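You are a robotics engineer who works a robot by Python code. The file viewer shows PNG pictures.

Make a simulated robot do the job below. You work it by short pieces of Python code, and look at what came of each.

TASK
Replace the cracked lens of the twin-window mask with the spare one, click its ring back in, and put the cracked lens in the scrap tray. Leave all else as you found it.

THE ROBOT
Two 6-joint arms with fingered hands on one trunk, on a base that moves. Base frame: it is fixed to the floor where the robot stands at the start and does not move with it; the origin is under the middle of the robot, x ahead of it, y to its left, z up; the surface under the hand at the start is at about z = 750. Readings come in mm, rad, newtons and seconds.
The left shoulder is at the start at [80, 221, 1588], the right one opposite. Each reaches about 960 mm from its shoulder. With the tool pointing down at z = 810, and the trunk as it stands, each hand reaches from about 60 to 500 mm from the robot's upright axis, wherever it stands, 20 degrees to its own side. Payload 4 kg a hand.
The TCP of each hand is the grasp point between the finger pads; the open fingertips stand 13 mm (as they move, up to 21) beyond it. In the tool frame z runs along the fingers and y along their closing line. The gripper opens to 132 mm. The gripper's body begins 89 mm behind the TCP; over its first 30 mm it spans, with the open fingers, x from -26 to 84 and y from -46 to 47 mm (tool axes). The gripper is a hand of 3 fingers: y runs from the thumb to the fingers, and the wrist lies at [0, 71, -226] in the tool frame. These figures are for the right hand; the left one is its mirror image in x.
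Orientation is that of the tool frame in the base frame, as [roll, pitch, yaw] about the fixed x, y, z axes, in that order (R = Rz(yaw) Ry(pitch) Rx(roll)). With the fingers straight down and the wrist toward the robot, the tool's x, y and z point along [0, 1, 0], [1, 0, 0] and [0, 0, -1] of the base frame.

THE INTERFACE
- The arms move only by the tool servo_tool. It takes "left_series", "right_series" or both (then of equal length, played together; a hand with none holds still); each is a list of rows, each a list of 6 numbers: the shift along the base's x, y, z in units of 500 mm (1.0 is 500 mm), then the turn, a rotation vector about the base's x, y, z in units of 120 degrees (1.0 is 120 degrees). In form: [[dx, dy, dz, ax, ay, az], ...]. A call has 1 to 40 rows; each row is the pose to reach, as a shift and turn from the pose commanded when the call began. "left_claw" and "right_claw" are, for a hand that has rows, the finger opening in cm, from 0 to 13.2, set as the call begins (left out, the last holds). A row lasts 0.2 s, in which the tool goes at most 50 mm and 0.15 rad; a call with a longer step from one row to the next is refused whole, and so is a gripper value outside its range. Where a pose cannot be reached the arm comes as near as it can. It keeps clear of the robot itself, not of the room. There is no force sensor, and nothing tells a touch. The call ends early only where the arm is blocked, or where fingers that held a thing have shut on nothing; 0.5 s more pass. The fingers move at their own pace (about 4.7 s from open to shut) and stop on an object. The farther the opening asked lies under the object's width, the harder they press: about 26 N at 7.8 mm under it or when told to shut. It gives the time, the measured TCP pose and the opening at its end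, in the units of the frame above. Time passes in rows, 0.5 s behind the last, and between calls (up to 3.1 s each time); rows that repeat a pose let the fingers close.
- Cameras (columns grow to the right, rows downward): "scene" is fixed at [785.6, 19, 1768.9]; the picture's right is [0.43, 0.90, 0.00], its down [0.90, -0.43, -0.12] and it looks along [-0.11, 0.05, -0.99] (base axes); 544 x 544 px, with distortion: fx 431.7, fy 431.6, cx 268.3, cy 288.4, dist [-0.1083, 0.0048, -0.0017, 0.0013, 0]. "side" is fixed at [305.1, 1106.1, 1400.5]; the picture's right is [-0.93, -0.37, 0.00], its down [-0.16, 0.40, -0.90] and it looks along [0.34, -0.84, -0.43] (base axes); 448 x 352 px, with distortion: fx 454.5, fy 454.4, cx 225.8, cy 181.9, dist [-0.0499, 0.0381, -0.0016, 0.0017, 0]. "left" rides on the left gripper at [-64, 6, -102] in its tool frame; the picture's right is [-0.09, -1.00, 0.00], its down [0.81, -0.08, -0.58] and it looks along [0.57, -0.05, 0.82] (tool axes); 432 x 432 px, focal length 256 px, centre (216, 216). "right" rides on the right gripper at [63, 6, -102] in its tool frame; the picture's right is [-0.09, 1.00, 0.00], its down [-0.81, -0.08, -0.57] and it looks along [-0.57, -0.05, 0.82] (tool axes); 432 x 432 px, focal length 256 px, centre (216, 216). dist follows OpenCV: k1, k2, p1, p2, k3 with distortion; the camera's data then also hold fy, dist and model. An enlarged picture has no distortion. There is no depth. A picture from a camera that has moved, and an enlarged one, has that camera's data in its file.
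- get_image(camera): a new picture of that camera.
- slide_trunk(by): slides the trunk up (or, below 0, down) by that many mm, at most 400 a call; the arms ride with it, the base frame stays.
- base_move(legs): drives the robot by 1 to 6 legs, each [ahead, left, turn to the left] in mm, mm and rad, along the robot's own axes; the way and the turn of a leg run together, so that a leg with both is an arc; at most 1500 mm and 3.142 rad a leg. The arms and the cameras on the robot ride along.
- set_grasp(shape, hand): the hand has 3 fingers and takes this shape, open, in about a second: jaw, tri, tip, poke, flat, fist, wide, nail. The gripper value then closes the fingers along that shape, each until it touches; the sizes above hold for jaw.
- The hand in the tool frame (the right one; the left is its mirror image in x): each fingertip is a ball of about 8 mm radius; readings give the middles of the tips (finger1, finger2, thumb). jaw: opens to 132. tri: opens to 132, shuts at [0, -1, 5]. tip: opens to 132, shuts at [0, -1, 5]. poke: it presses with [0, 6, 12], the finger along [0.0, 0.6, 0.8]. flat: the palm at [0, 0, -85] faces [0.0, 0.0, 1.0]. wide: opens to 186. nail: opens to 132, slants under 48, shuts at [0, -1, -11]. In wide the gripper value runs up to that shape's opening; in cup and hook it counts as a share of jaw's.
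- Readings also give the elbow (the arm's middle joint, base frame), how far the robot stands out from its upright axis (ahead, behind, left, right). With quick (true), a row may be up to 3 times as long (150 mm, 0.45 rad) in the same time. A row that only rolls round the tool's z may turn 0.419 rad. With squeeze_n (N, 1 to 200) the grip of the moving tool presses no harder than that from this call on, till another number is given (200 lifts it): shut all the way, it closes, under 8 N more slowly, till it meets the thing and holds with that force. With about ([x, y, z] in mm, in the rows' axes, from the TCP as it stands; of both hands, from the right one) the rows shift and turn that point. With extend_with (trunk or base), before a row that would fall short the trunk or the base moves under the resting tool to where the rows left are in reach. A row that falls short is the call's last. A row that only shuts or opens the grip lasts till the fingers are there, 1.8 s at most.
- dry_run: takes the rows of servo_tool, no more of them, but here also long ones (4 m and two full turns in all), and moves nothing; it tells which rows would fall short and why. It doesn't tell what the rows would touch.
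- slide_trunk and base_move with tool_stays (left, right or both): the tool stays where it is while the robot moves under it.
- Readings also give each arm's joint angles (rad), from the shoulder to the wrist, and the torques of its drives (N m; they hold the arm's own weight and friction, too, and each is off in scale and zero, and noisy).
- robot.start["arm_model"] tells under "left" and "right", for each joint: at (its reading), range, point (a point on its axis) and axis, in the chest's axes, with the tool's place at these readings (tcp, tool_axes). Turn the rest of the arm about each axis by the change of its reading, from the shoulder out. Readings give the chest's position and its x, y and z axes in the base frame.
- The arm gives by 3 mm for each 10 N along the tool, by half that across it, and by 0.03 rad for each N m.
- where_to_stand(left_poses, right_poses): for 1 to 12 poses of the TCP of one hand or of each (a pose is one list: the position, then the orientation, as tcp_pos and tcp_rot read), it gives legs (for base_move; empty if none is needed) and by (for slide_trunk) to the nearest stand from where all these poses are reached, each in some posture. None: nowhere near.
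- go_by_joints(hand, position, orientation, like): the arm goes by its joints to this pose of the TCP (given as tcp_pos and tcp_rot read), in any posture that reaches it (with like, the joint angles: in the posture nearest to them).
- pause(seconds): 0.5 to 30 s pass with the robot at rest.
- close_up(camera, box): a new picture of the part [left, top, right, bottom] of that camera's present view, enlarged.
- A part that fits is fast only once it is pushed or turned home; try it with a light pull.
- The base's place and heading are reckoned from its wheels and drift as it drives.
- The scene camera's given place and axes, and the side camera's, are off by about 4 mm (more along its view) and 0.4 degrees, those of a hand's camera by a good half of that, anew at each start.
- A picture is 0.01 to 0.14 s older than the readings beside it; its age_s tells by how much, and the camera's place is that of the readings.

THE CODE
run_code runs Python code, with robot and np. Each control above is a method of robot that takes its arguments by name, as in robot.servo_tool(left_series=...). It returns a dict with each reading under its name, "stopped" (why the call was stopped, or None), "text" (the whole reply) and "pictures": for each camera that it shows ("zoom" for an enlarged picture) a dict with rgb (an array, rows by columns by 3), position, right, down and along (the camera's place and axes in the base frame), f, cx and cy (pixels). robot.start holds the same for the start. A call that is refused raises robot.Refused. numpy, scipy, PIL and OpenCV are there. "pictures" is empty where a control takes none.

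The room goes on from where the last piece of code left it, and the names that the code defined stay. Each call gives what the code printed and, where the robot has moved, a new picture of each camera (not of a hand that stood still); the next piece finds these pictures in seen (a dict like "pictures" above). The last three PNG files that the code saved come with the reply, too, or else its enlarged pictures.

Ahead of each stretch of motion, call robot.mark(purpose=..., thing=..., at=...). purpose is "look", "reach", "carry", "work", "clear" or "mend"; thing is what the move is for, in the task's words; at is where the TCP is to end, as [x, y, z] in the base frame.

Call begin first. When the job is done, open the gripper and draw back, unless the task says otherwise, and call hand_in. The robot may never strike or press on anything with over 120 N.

Request:
begin()

```text
The code runs in /workdir/runs/start0.
clock: 0.0
left_tcp_pos: [489.4, 51.1, 900.2]
left_tcp_rot: [-3.14, 0.0, 1.57]
left_gripper_width: 131.8
left_shape: jaw
left_fingertips: [[-12.2, 74.2, 5.4], [12.5, 74.3, 5.0], [-0.3, -75.0, 4.6]]
left_joint angles: [-0.339, 0.422, 0.0, 0.86, 0.23, -1.941, 0.349]
left_joint torques: [0.9, 14.32, 0.55, 5.92, 0.12, -0.63, 0.01]
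left_elbow: [257.3, 155.8, 1260.7]
right_tcp_pos: [486.1, -311.1, 900.0]
right_tcp_rot: [-3.142, 0.0, 1.572]
right_gripper_width: 131.9
right_shape: jaw
right_fingertips: [[12.0, 74.3, 4.5], [-11.6, 73.7, 4.7], [0.6, -75.4, 4.3]]
right_joint angles: [0.19, 0.335, 0.0, 0.997, -0.134, -2.014, -0.204]
right_joint torques: [0.85, 13.46, 0.41, 5.93, -0.29, -0.66, -0.13]
right_elbow: [233.7, -248.9, 1245.2]
trunk travel left (down, up): [-840.0, 0.0]
robot x, y, heading: [-0.8, -2.9, -0.002]
stands out: [623.0, 290.0, 311.0, 358.0]
chest position: [4.5, -1.5, 1588.1]
chest axes: [[1.0, 0.0, -0.0027], [0.0, 1.0, 0.0007], [0.0027, -0.0007, 1.0]]
at 0 s; pictures: scene, right, left, side
```

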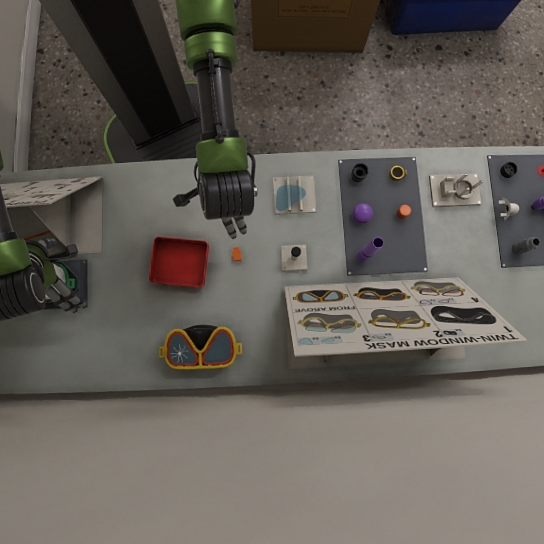

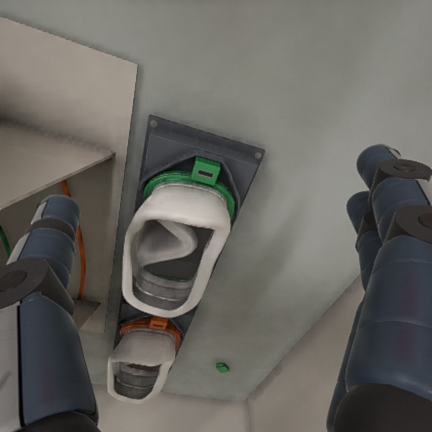

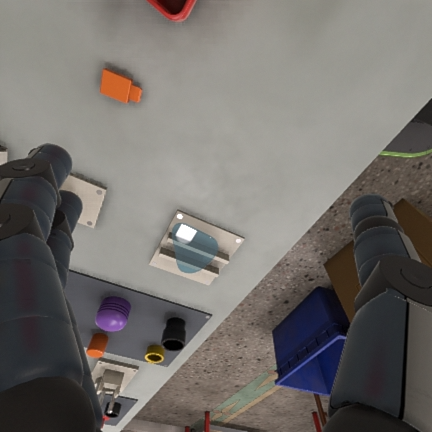

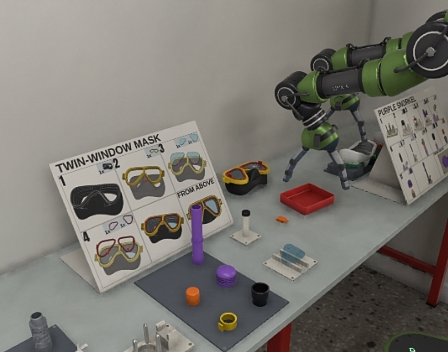

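```python
from PIL import Image
import cv2, json
def sv(p,name,scale=1):
    im=Image.fromarray(np.asarray(p['rgb']).astype(np.uint8))
    if scale!=1: im=im.resize((int(im.width*scale),int(im.height*scale)),Image.LANCZOS)
    im.save(name)
def cu(cam,box,name=None,scale=1):
    r=robot.close_up(camera=cam,box=box)
    p=r['pictures']['zoom']
    if name: sv(p,name,scale)
    return p
z1=cu('scene',[150,300,250,400],'a.png')
z2=cu('side',[40,110,240,310],'b.png')
z3=cu('scene',[270,250,530,380],'c.png')
for z in (z1,z2,z3): print({k:(v if k!='rgb' else v.shape) for k,v in z.items()})
print(robot.start.keys()); print(robot.start['arm_model'])
```

```text
{'position': array([ 785.6,   19. , 1768.9]), 'right': array([0.4303, 0.9027, 0.    ]), 'down': array([ 0.896 , -0.4271, -0.1215]), 'along': array([-0.1097,  0.0523, -0.9926]), 'f': 2298.4, 'cx': 641.4, 'cy': -61.7, 'age_s': 0.123, 'rgb': (544, 544, 3)}
{'position': array([ 305.1, 1106.1, 1400.5]), 'right': array([-0.9272, -0.3746,  0.    ]), 'down': array([-0.1617,  0.4002, -0.902 ]), 'along': array([ 0.3379, -0.8363, -0.4317]), 'f': 790.6, 'cx': 375.3, 'cy': 125.9, 'age_s': 0.111, 'rgb': (352, 448, 3)}
{'position': array([ 785.6,   19. , 1768.9]), 'right': array([0.4303, 0.9027, 0.    ]), 'down': array([ 0.896 , -0.4271, -0.1215]), 'along': array([-0.1097,  0.0523, -0.9926]), 'f': 861.3, 'cx': -3.5, 'cy': 215.3, 'age_s': 0.123, 'rgb': (544, 544, 3)}
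dict_keys(['stopped', 'text', 'clock', 'left_tcp_pos', 'left_tcp_rot', 'left_gripper_width', 'left_shape', 'left_fingertips', 'left_joint angles', 'left_joint torques', 'left_elbow', 'right_tcp_pos', 'right_tcp_rot', 'right_gripper_width', 'right_shape', 'right_fingertips', 'right_joint angles', 'right_joint torques', 'right_elbow', 'trunk travel left (down, up)', 'robot x, y, heading', 'stands out', 'chest position', 'chest axes', 'pictures', 'arm_model'])
{'left': {'at': [-0.33947, 0.42202, 0.0, 0.85992, 0.23108, -1.94046, 0.34924], 'range': [[-1.8675, 1.8675], [-1.15192, 2.16421], [0.0, 0.0], [0.03491, 2.56563], [-2.86234, 2.86234], [-2.00713, 2.00713], [-3.00197, 3.00197]], 'point': [[75.4, 221.9, 103.8], [75.7, 221.9, 0.2], [119.4, 206.5, -102.3], [254.0, 159.0, -325.8], [342.9, 127.6, -393.1], [553.3, 53.3, -458.7], [508.6, 53.3, -512.6]], 'axis': [[-0.0027, 0.0007, 1.0], [-0.333, -0.9429, -0.0003], [0.0, 0.0, 0.0], [-0.333, -0.9429, -0.0003], [-0.9046, 0.3194, 0.2822], [-0.2632, -0.9395, 0.2194], [0.6394, 0.0004, 0.7689]], 'slides': [False, False, False, False, False, False, False], 'tcp': [483.6, 53.2, -684.7], 'tool_axes': [[0.0002, 1.0, -0.0006], [1.0, -0.0002, 0.0044], [0.0044, -0.0006, -1.0]]}, 'right': {'at': [0.18937, 0.33441, 0.0, 0.99623, -0.13404, -2.01428, -0.20385], 'range': [[-1.8675, 1.8675], [-1.15192, 2.16421], [0.0, 0.0], [0.03491, 2.56563], [-2.86234, 2.86234], [-2.00713, 2.00713], [-3.00197, 3.00197]], 'point': [[75.4, -219.7, 104.1], [75.7, -219.8, 0.5], [112.2, -226.8, -105.7], [232.7, -249.9, -340.8], [328.4, -268.3, -403.5], [550.4, -310.9, -458.2], [505.6, -310.9, -512.0]], 'axis': [[0.0027, -0.0007, -1.0], [-0.1883, -0.9821, 0.0001], [0.0, 0.0, 0.0], [-0.1883, -0.9821, 0.0001], [0.9545, -0.1831, -0.2352], [-0.1557, -0.9792, 0.1301], [-0.6391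, -0.0005, -0.7691]], 'slides': [False, False, False, False, False, False, False], 'tcp': [480.7, -311.0, -684.1], 'tool_axes': [[0.0, 1.0, -0.0007], [1.0, 0.0, 0.0048], [0.0048, -0.0007, -1.0]]}}
at 0 s; pictures: a.png, b.png, c.png
```

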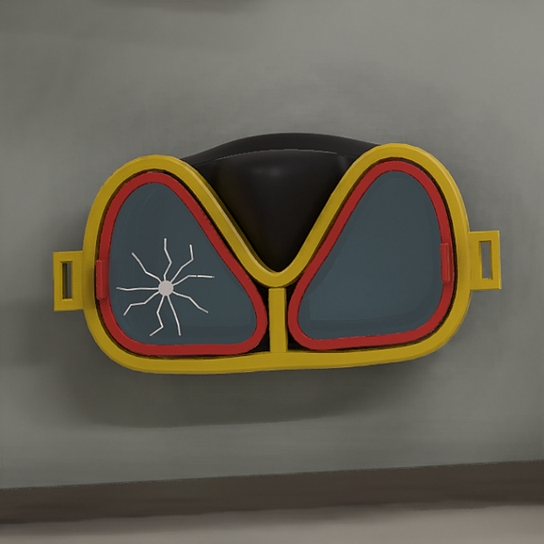

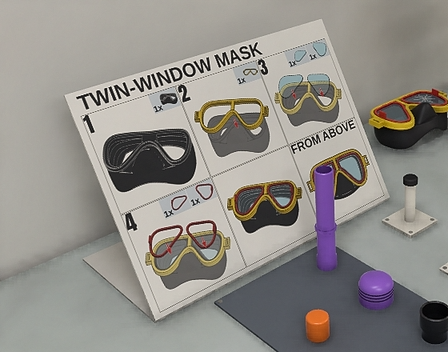

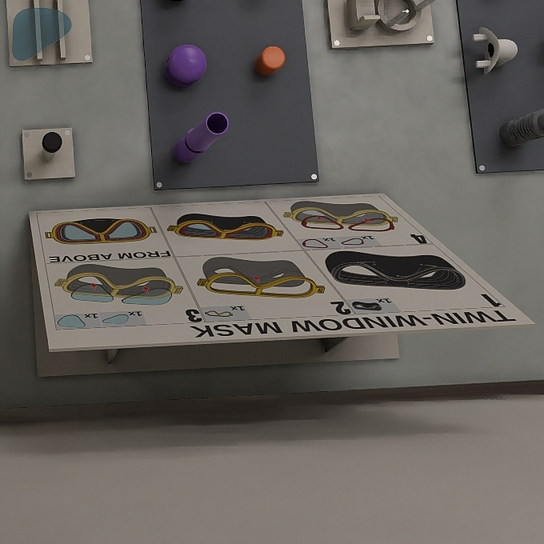

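```python
z4=cu('side',[215,150,280,205],'a.png',2)
z5=cu('side',[225,195,325,285],'b.png',2)
z6=cu('scene',[260,165,330,280],'c.png',2)
```

```text
at 0 s; pictures: a.png, b.png, c.png
```

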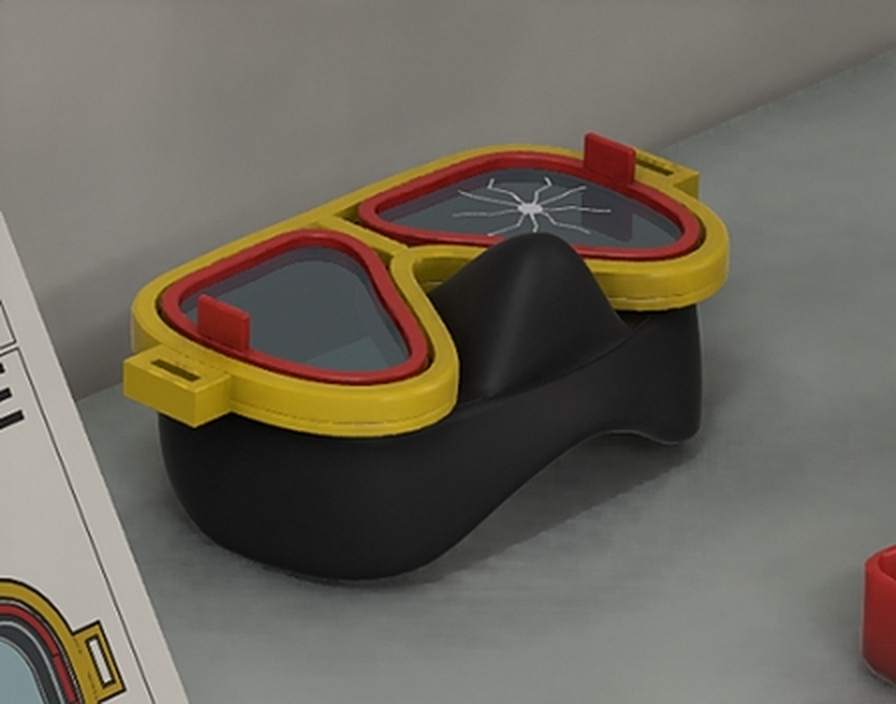

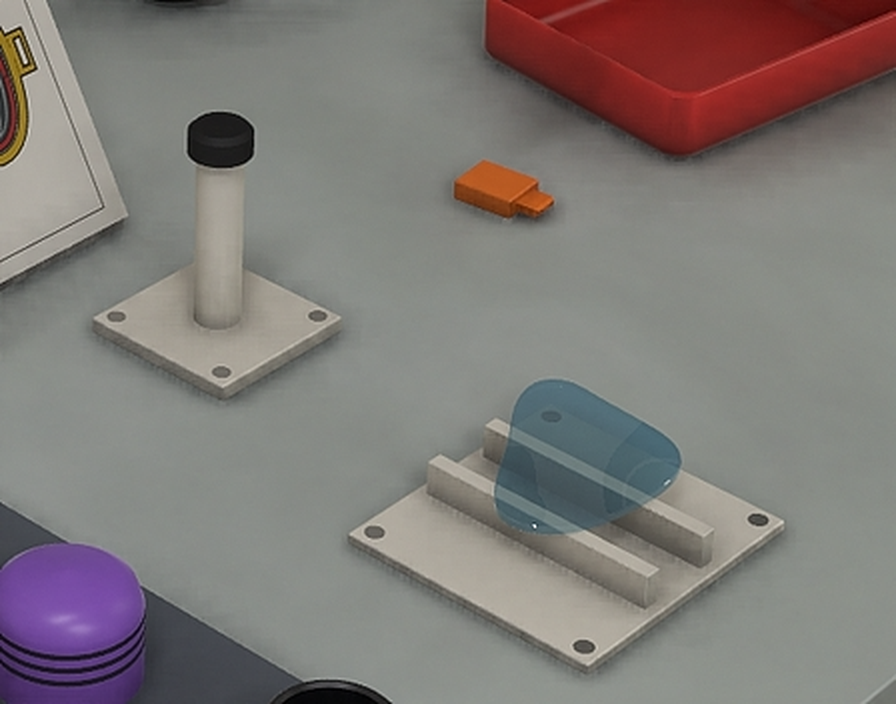

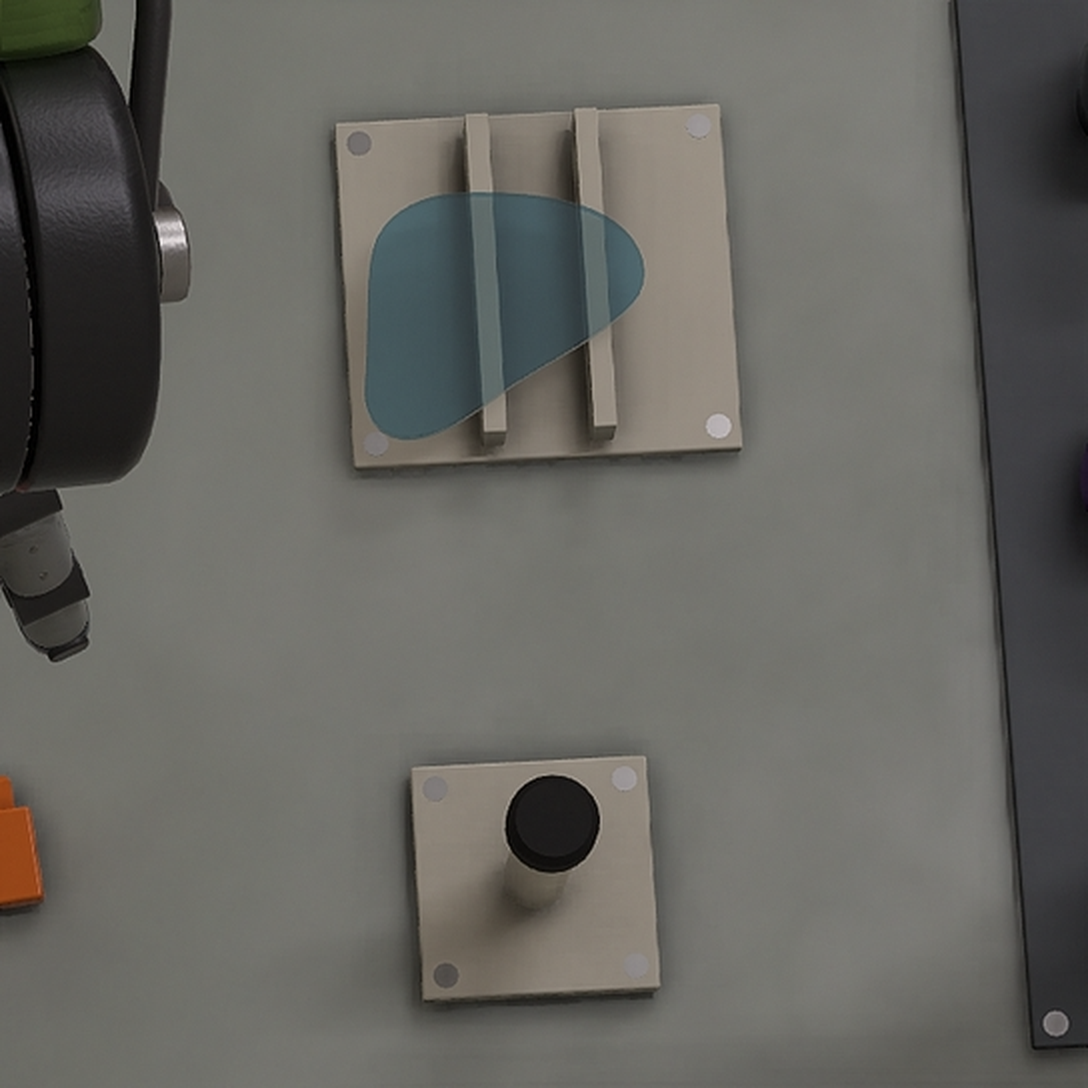

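```python
cu('side',[75,205,160,285],'a.png',2)
cu('side',[150,125,220,190],'b.png',2)
cu('left',[140,190,260,310],'c.png',2)
```

```text
at 0 s; pictures: a.png, b.png, c.png
```

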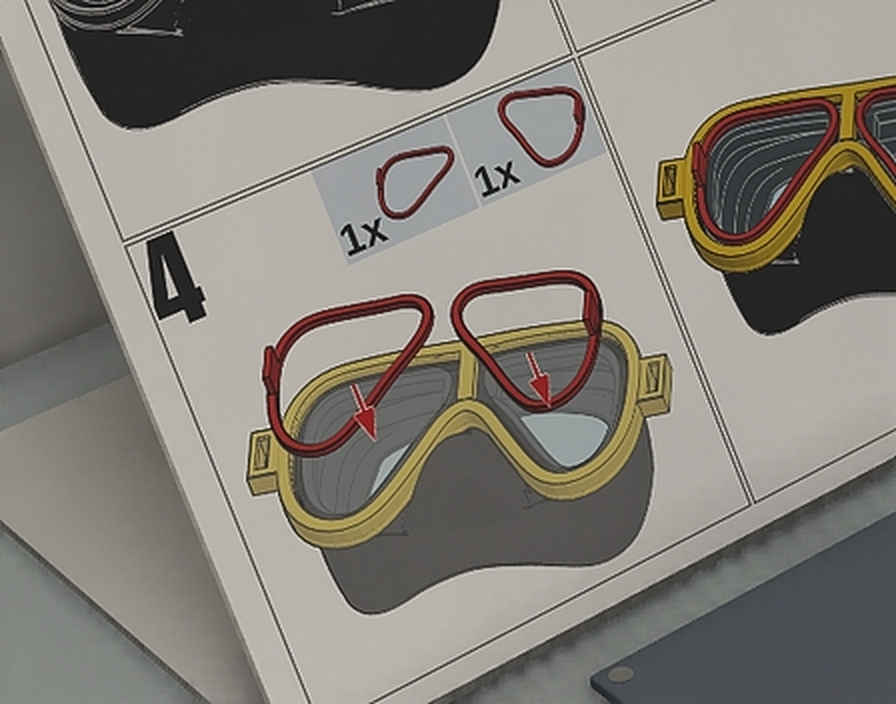

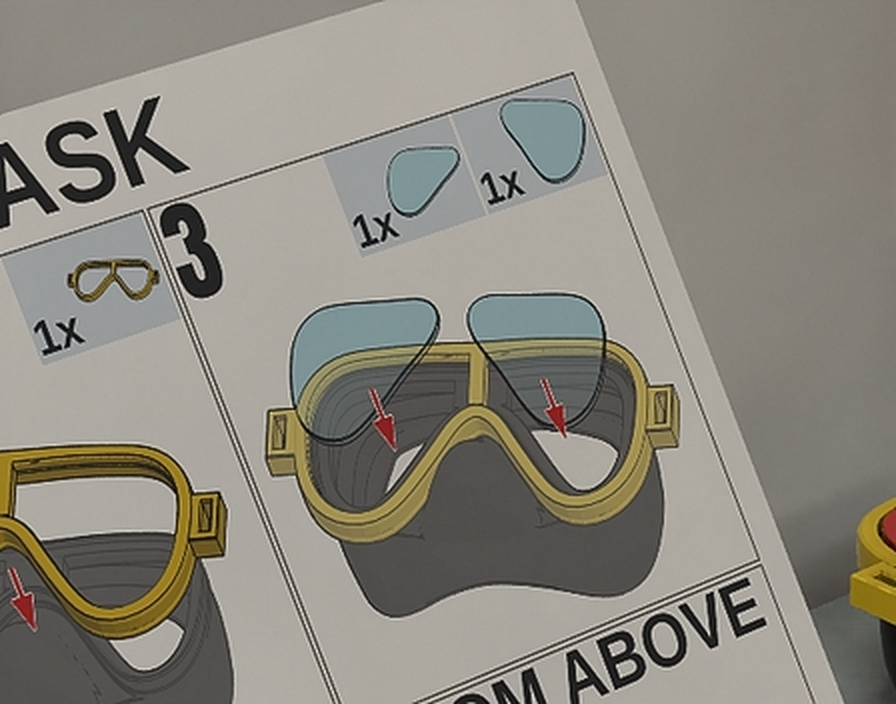

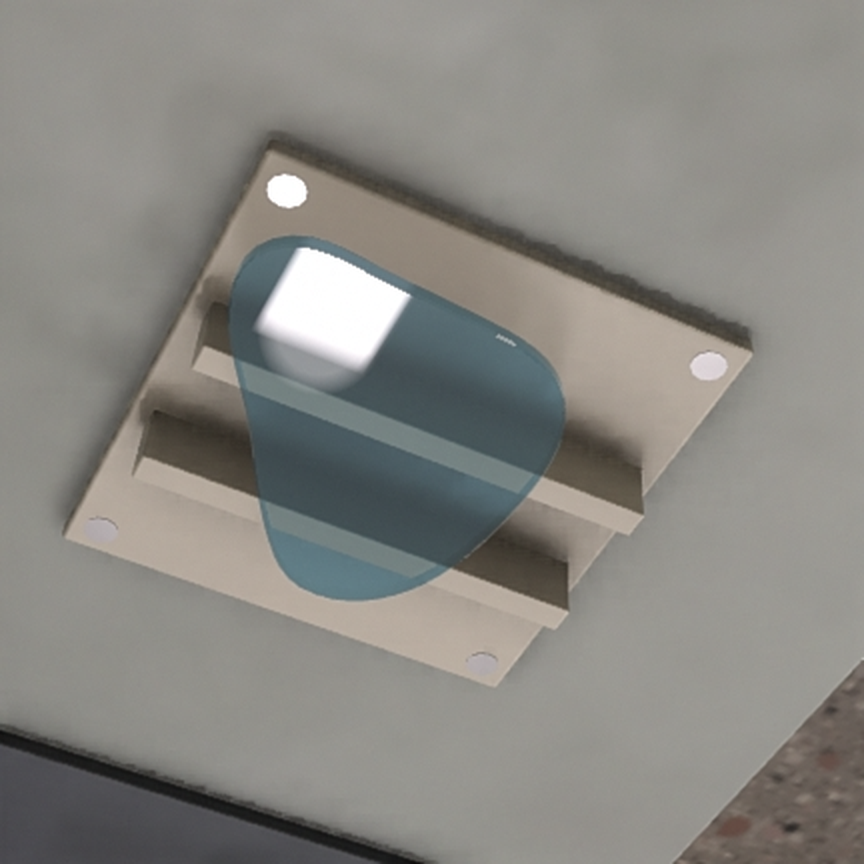

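```python
def ray(p,u,v,s=1):
    # u,v in saved image scaled by s
    u=(u+0.5)/s-0.5; v=(v+0.5)/s-0.5
    d=np.array(p['along'])+(u-p['cx'])/p['f']*np.array(p['right'])+(v-p['cy'])/p['f']*np.array(p['down'])
    return np.array(p['position'],float),d/np.linalg.norm(d)
def onz(p,u,v,z,s=1):
    o,d=ray(p,u,v,s); return o+d*(z-o[2])/d[2]
def tri(*rs):
    A=np.zeros((3,3));b=np.zeros(3)
    for o,d in rs:
        M=np.eye(3)-np.outer(d,d);A+=M;b+=M@o
    x=np.linalg.solve(A,b)
    return x.round(1),[round(float(np.linalg.norm(np.cross(x-o,d))),1) for o,d in rs]
def proj(p,X,s=1):
    X=np.atleast_2d(X)-np.array(p['position'])
    w=X@np.array(p['along'])
    return (np.c_[X@np.array(p['right'])/w*p['f']+p['cx'],X@np.array(p['down'])/w*p['f']+p['cy']]+0.5)*s-0.5
np.set_printoptions(suppress=True,precision=2,linewidth=150)
zl=cu('left',[140,190,260,310])
print('post top',tri(ray(z6,553,820,2),ray(z5,221,128,2)))
for a,b in [((435,789),(317,316)),((624,778),(221,372)),((636,965),(116,317))]:
    print('post screw',tri(ray(z6,*a,2),ray(z5,*b,2)))
for a,b,c in [((359,143),(758,520),(709,366)),((698,125),(584,647),(482,663)),((718,426),(374,532),(101,529)),((376,443),(551,416),(287,190))]:
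    print('rest screw',tri(ray(z6,*a,2),ray(z5,*b,2)),tri(ray(z6,*a,2),ray(z5,*b,2),ray(zl,*c,2)))
print('rail',tri(ray(z6,477,114,2),ray(z5,708,531,2),ray(zl,636,525,2)),tri(ray(z6,604,425,2),ray(z5,434,458,2),ray(zl,140,465,2)))
print('tab cracked',tri(ray(z1,101,261),ray(z4,634,150,2)),tri(ray(z1,101,298),ray(z4,587,133,2)))
print('tab good',tri(ray(z1,446,244),ray(z4,247,316,2)),tri(ray(z1,448,281),ray(z4,201,295,2)))
print('buckle',tri(ray(z1,498,231),ray(z4,194,392,2)),tri(ray(z1,501,287),ray(z4,123,360,2)))
print('nose',tri(ray(z1,275,165),ray(z4,540,236,2)))
z7=cu('scene',[155,310,245,400],'a.png',2)
z8=cu('scene',[135,215,255,305],'b.png',2)
z9=cu('side',[270,170,345,225],'c.png',2)
```

```text
post top (array([634.2, 158.2, 838.1]), [0.8, 0.8])
post screw (array([603. , 145.6, 766.4]), [0.5, 0.5])
post screw (array([621. , 189.9, 766.8]), [0.5, 0.5])
post screw (array([665. , 171.5, 766.5]), [0.8, 0.8])
rest screw (array([442. , 202.2, 764.9]), [0.4, 0.4]) (array([443.8, 198.3, 759.6]), [5.8, 2.0, 6.2])
rest screw (array([475.4, 283.2, 765.2]), [0.4, 0.4]) (array([477.5, 279.5, 759.6]), [6.1, 2.2, 6.5])
rest screw (array([549. , 252.4, 765. ]), [0.1, 0.1]) (array([551.3, 248.2, 759.9]), [6.1, 1.9, 6.3])
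rest screw (array([515.4, 171.5, 764.9]), [0.0, 0.0]) (array([517.6, 167. , 760.3]), [6.0, 1.6, 6.2])
rail (array([453.9, 226.6, 771.4]), [5.9, 2.3, 6.2]) (array([541.2, 219.7, 771.4]), [5.9, 1.8, 6.1])
tab cracked (array([ 704.1, -187.1,  826.9]), [2.3, 2.3]) (array([ 718. , -192.9,  827.2]), [1.9, 1.9])
tab good (array([758.2, -57.7, 826.9]), [2.2, 2.2]) (array([772.1, -63.2, 827.7]), [2.2, 2.2])
buckle (array([762.8, -36.9, 815.4]), [1.7, 1.7]) (array([784.1, -45.3, 816.3]), [1.5, 1.5])
nose (array([ 700.9, -105.6,  837.4]), [1.5, 1.5])
at 0 s; pictures: a.png, b.png, c.png
```

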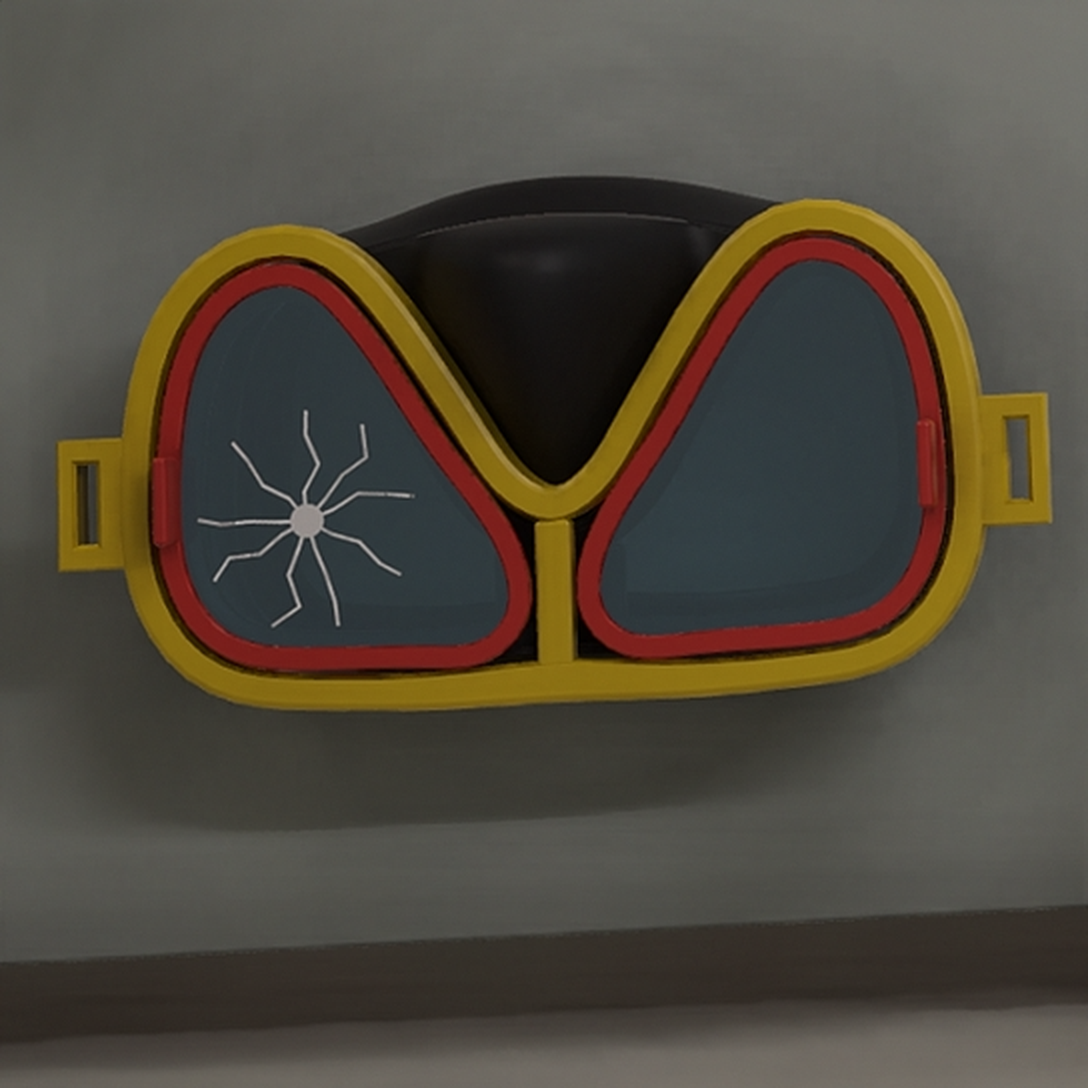

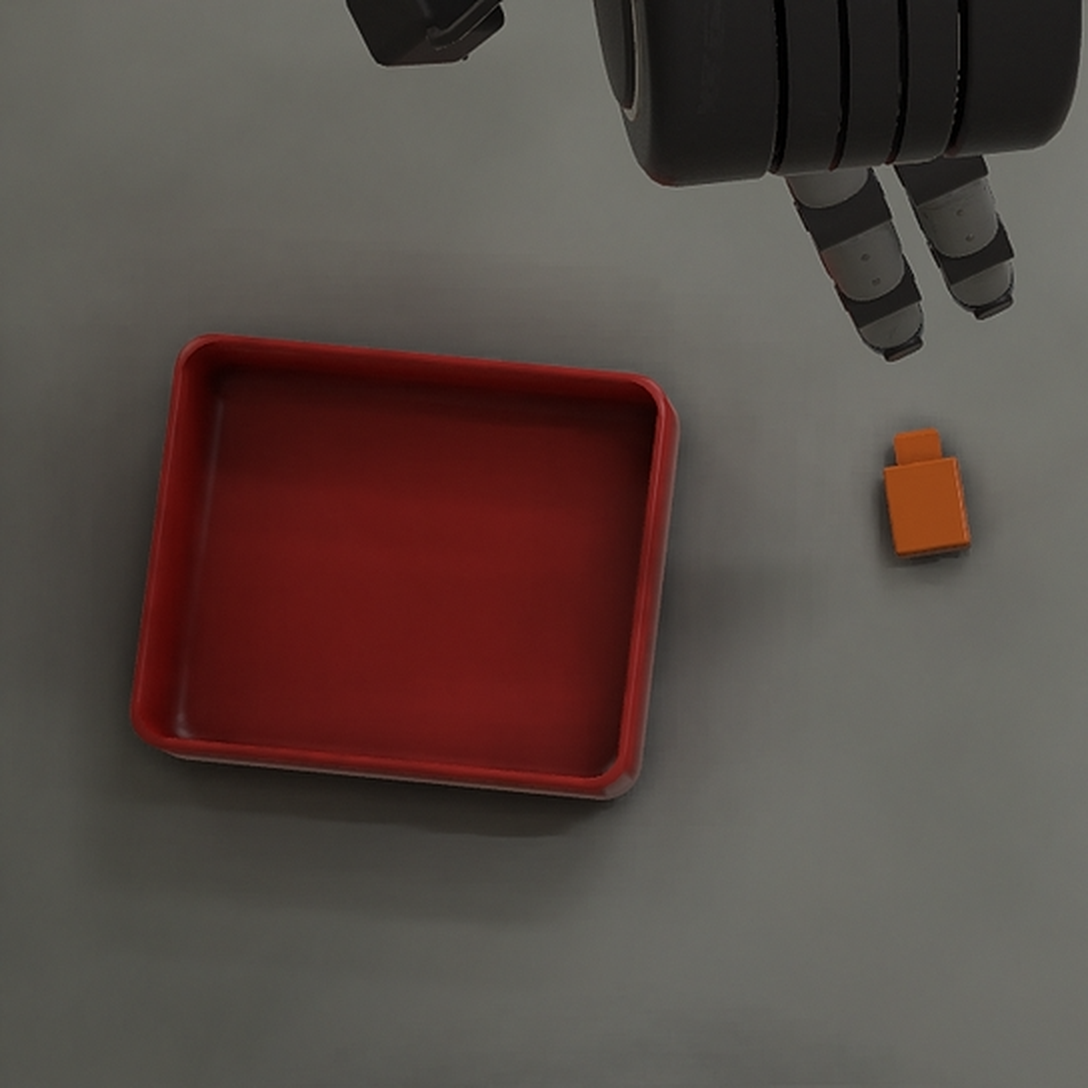

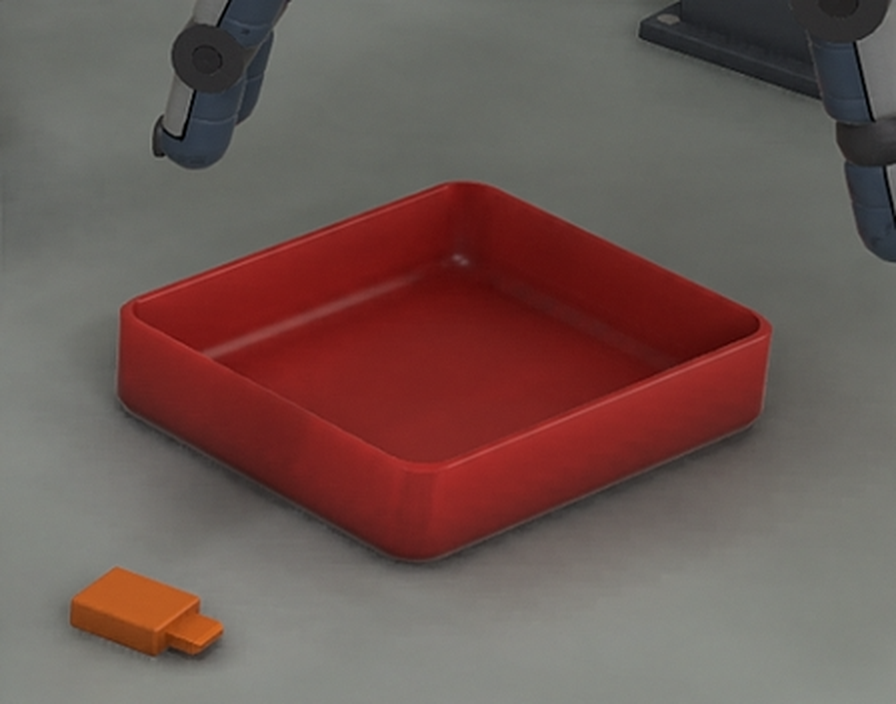

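```python
h1=cu('side',[275,110,365,200],'a.png',2)
h2=cu('scene',[165,130,275,250],'b.png',2)
h3=cu('scene',[0,230,100,330],'c.png',2)
```

```text
at 0 s; pictures: a.png, b.png, c.png
```

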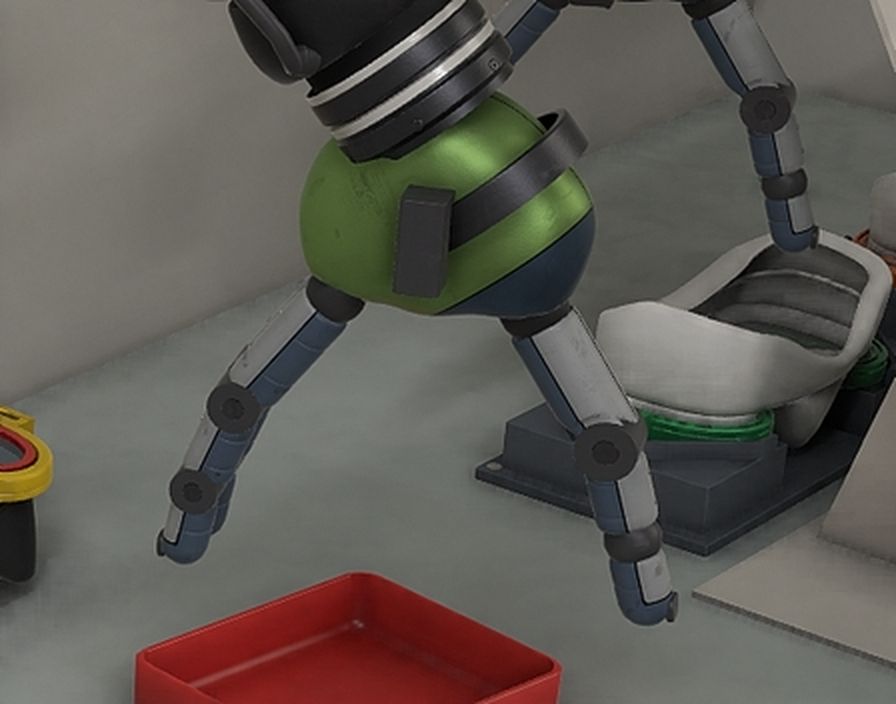

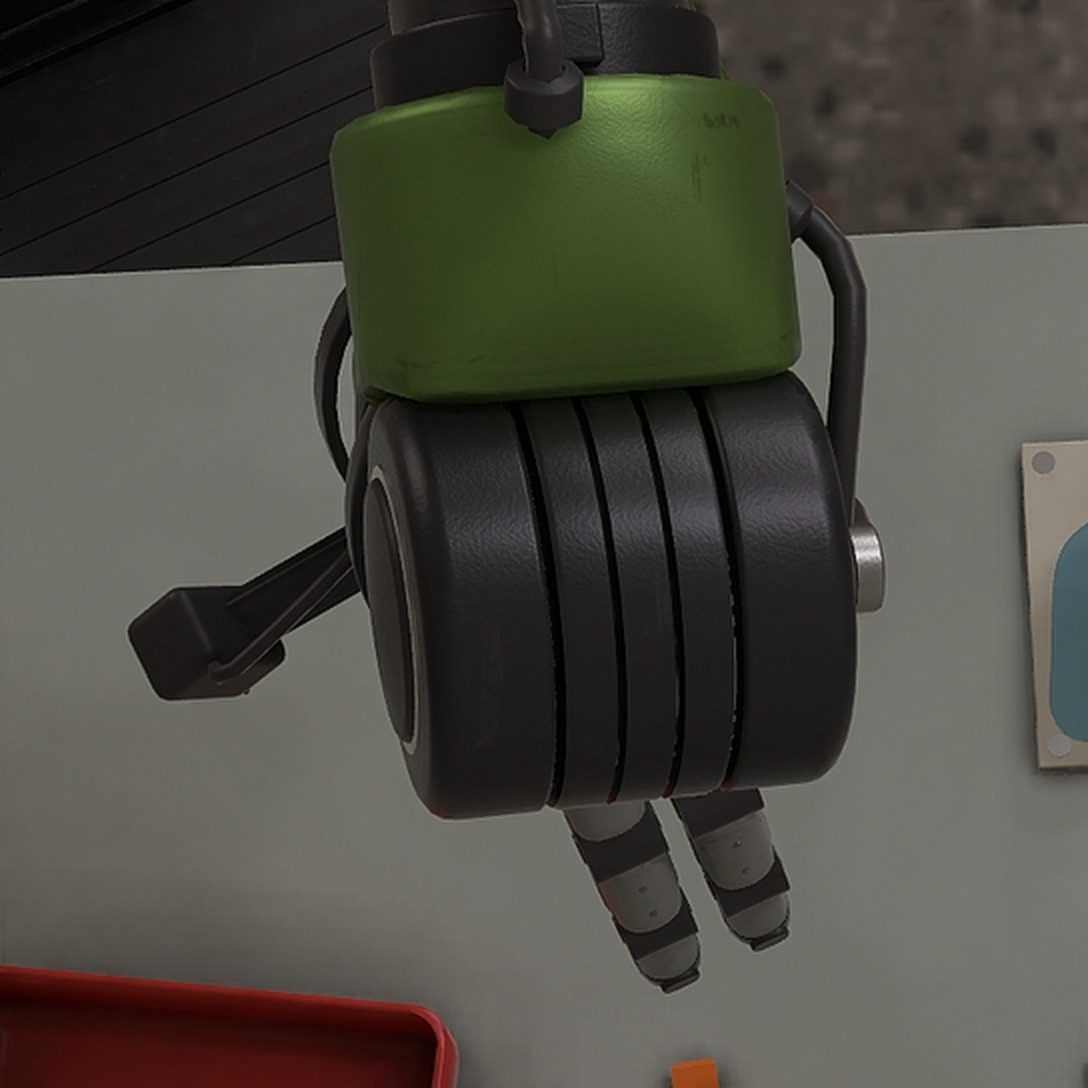

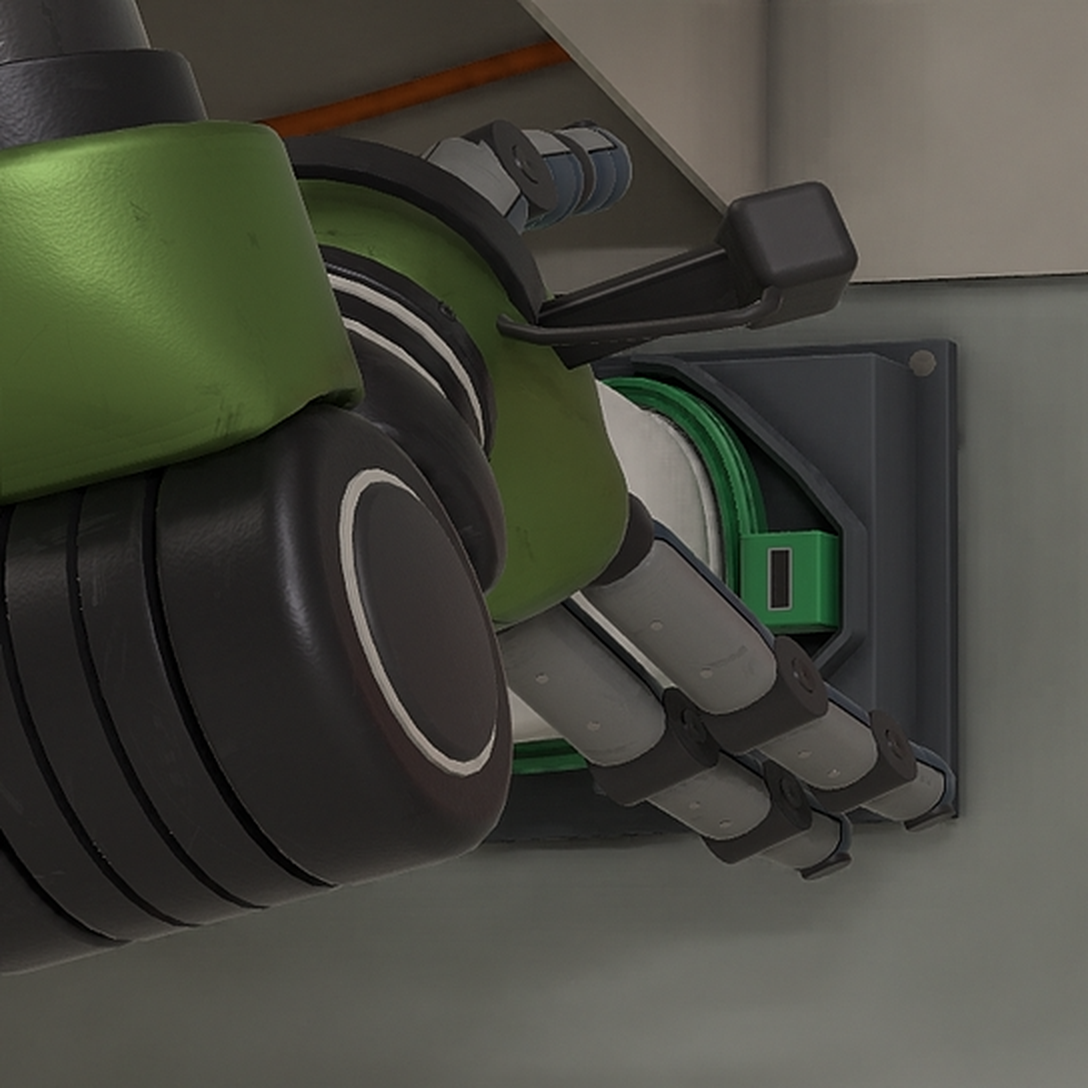

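```python
w1=cu('scene',[0,0,300,300],'a.png',2)
w2=cu('side',[224,0,448,200],'b.png',2)
w3=cu('side',[200,160,448,352],'c.png',2)
```

```text
at 0 s; pictures: a.png, b.png, c.png
```

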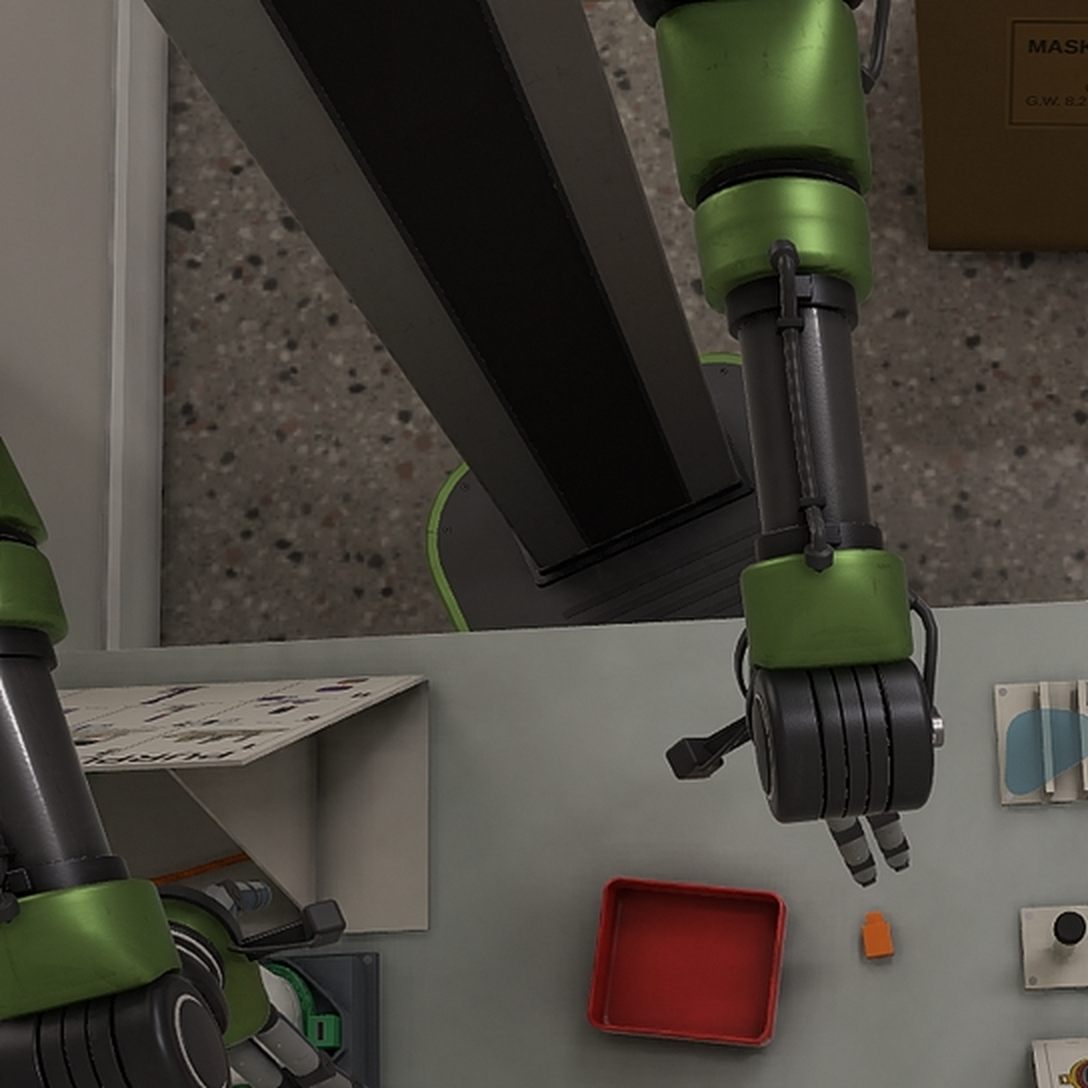

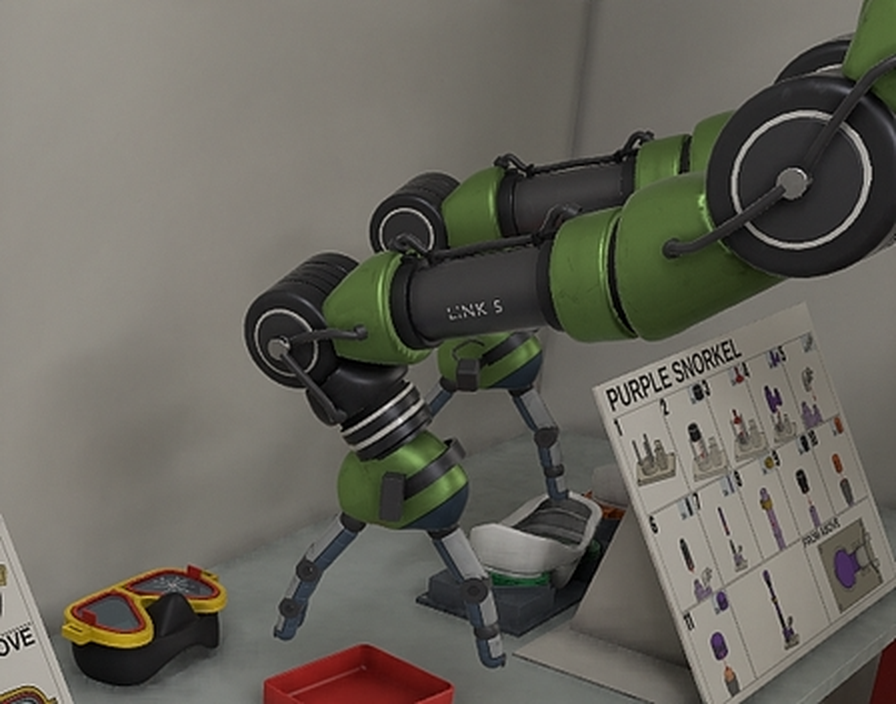

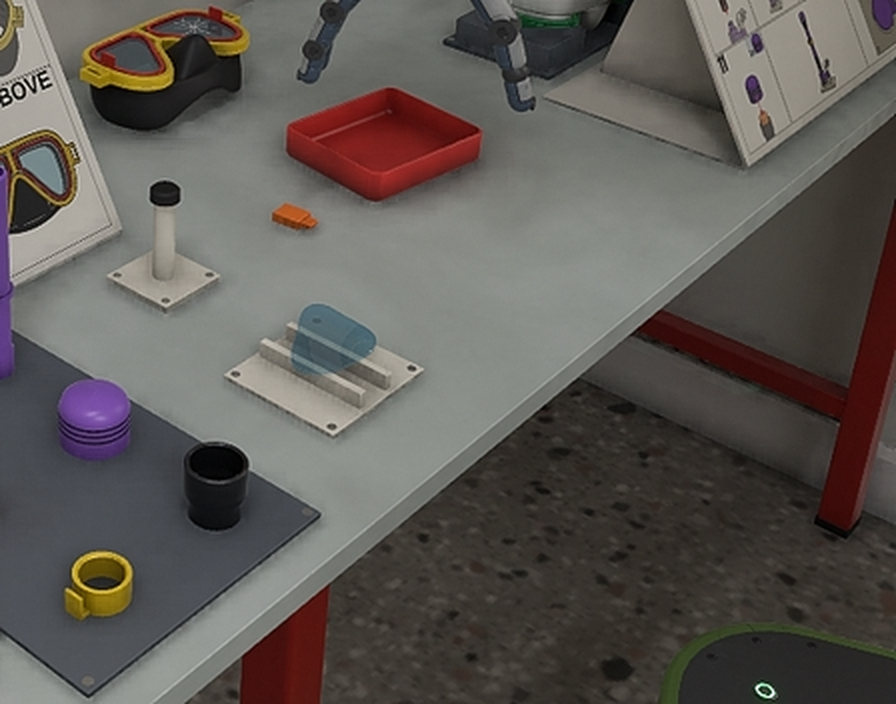

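```python
l1=cu('left',[50,50,170,240],'a.png',2)
r1=cu('right',[125,50,285,210],'b.png',2)
l2=cu('left',[70,260,230,420],'c.png',2)
from scipy.spatial.transform import Rotation as Rot
def Rm(rpy): return Rot.from_euler('xyz',rpy).as_matrix()
st=robot.start
for h in ('left','right'):
    R=Rm(st[h+'_tcp_rot']);P=np.array(st[h+'_tcp_pos'])
    T=np.array(st[h+'_fingertips'])@R.T+P
    print(h,T); print(proj(h1,T,2)); print(proj(h2 if h=='left' else h3,T,2))
    p=st['pictures'][h]
    print(R.T@(p['position']-P),R.T@p['right'],R.T@p['down'],R.T@p['along'])
```

```text
left [[563.58  38.84 894.68]
 [563.7   63.54 895.08]
 [414.39  50.86 895.72]]
[[185.91 524.47]
 [166.1  552.39]
 [627.91 609.64]]
[[649.46 995.72]
 [745.06 951.43]
 [431.64 420.87]]
[ -63.39    6.29 -101.71] [-0.09 -1.   -0.  ] [ 0.81 -0.08 -0.58] [ 0.57 -0.05  0.82]
right [[ 560.39 -299.01  895.53]
 [ 559.82 -322.61  895.33]
 [ 410.7  -310.59  895.67]]
[[406.02 207.35]
 [419.07 190.33]
 [778.1  245.12]]
[[911.43 822.58]
 [804.85 869.31]
 [587.9  204.35]]
[  62.89    6.62 -102.7 ] [-0.09  1.    0.  ] [-0.82 -0.07 -0.57] [-0.57 -0.06  0.82]
at 0 s; pictures: a.png, b.png, c.png
```

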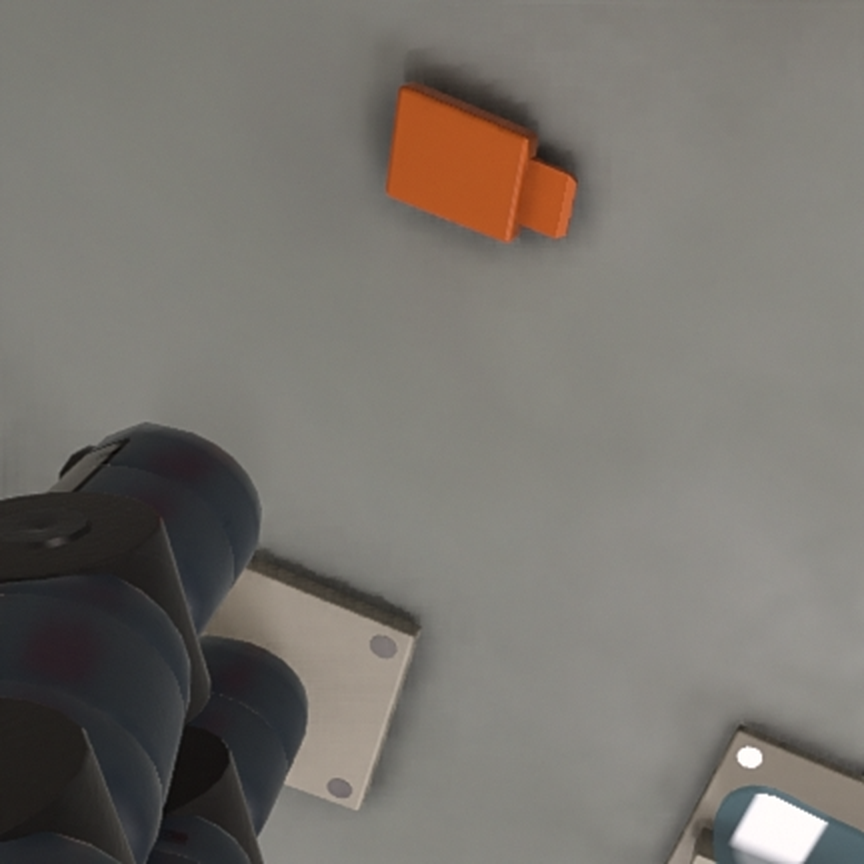

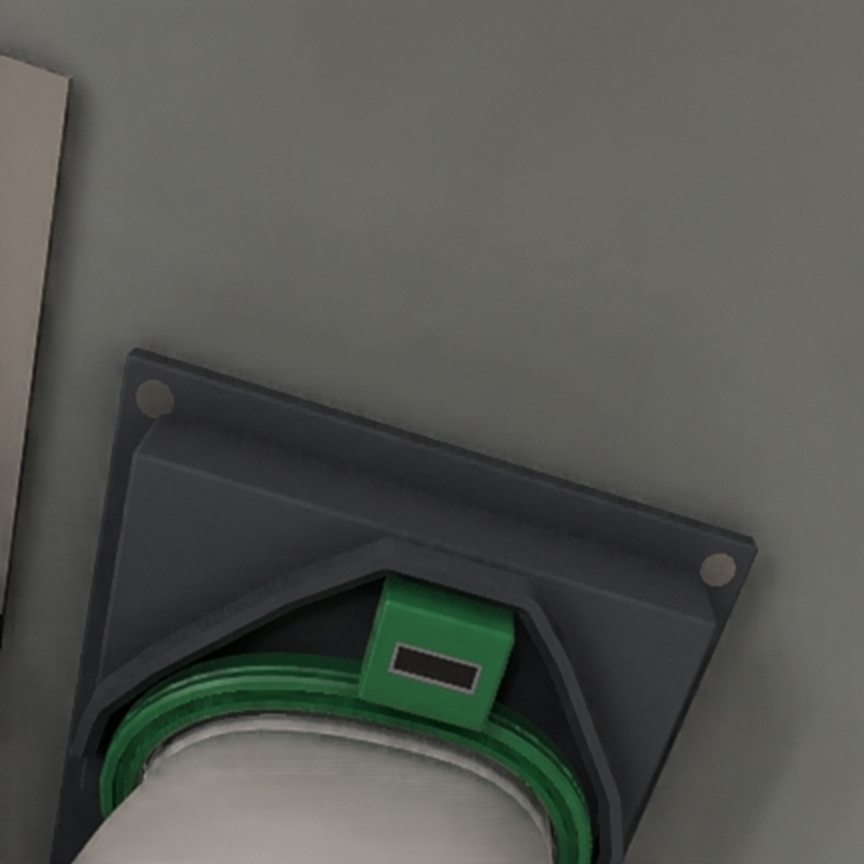

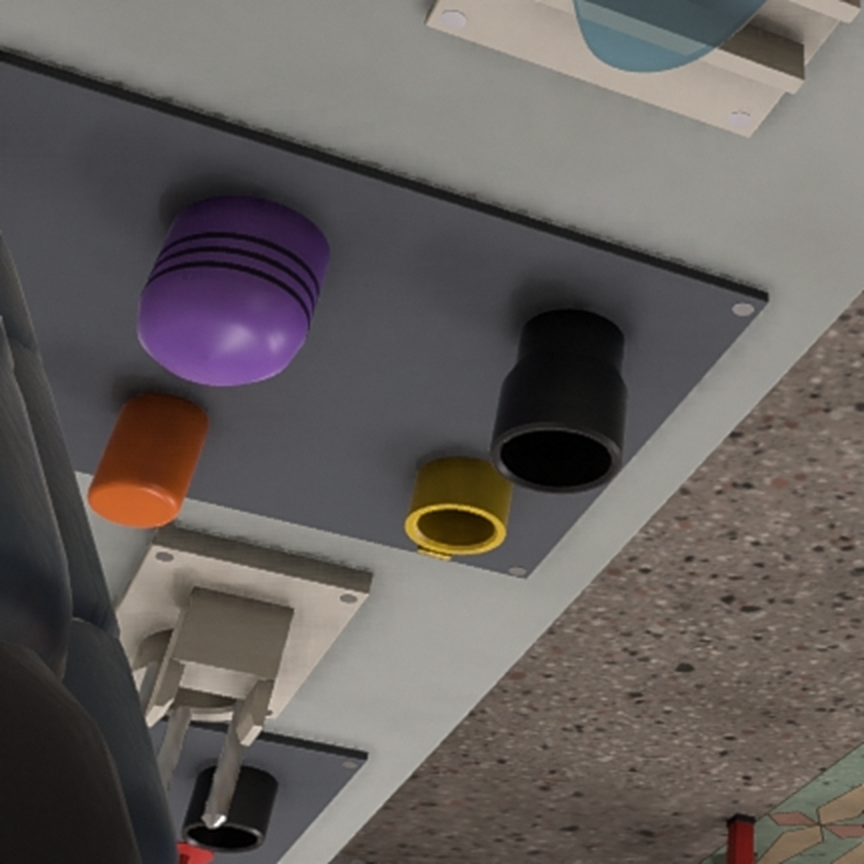

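```python
s1=cu('scene',[325,145,465,285],'a.png',2)
s2=cu('side',[120,190,300,352],'b.png',2)
```

```text
at 0 s; pictures: a.png, b.png
```

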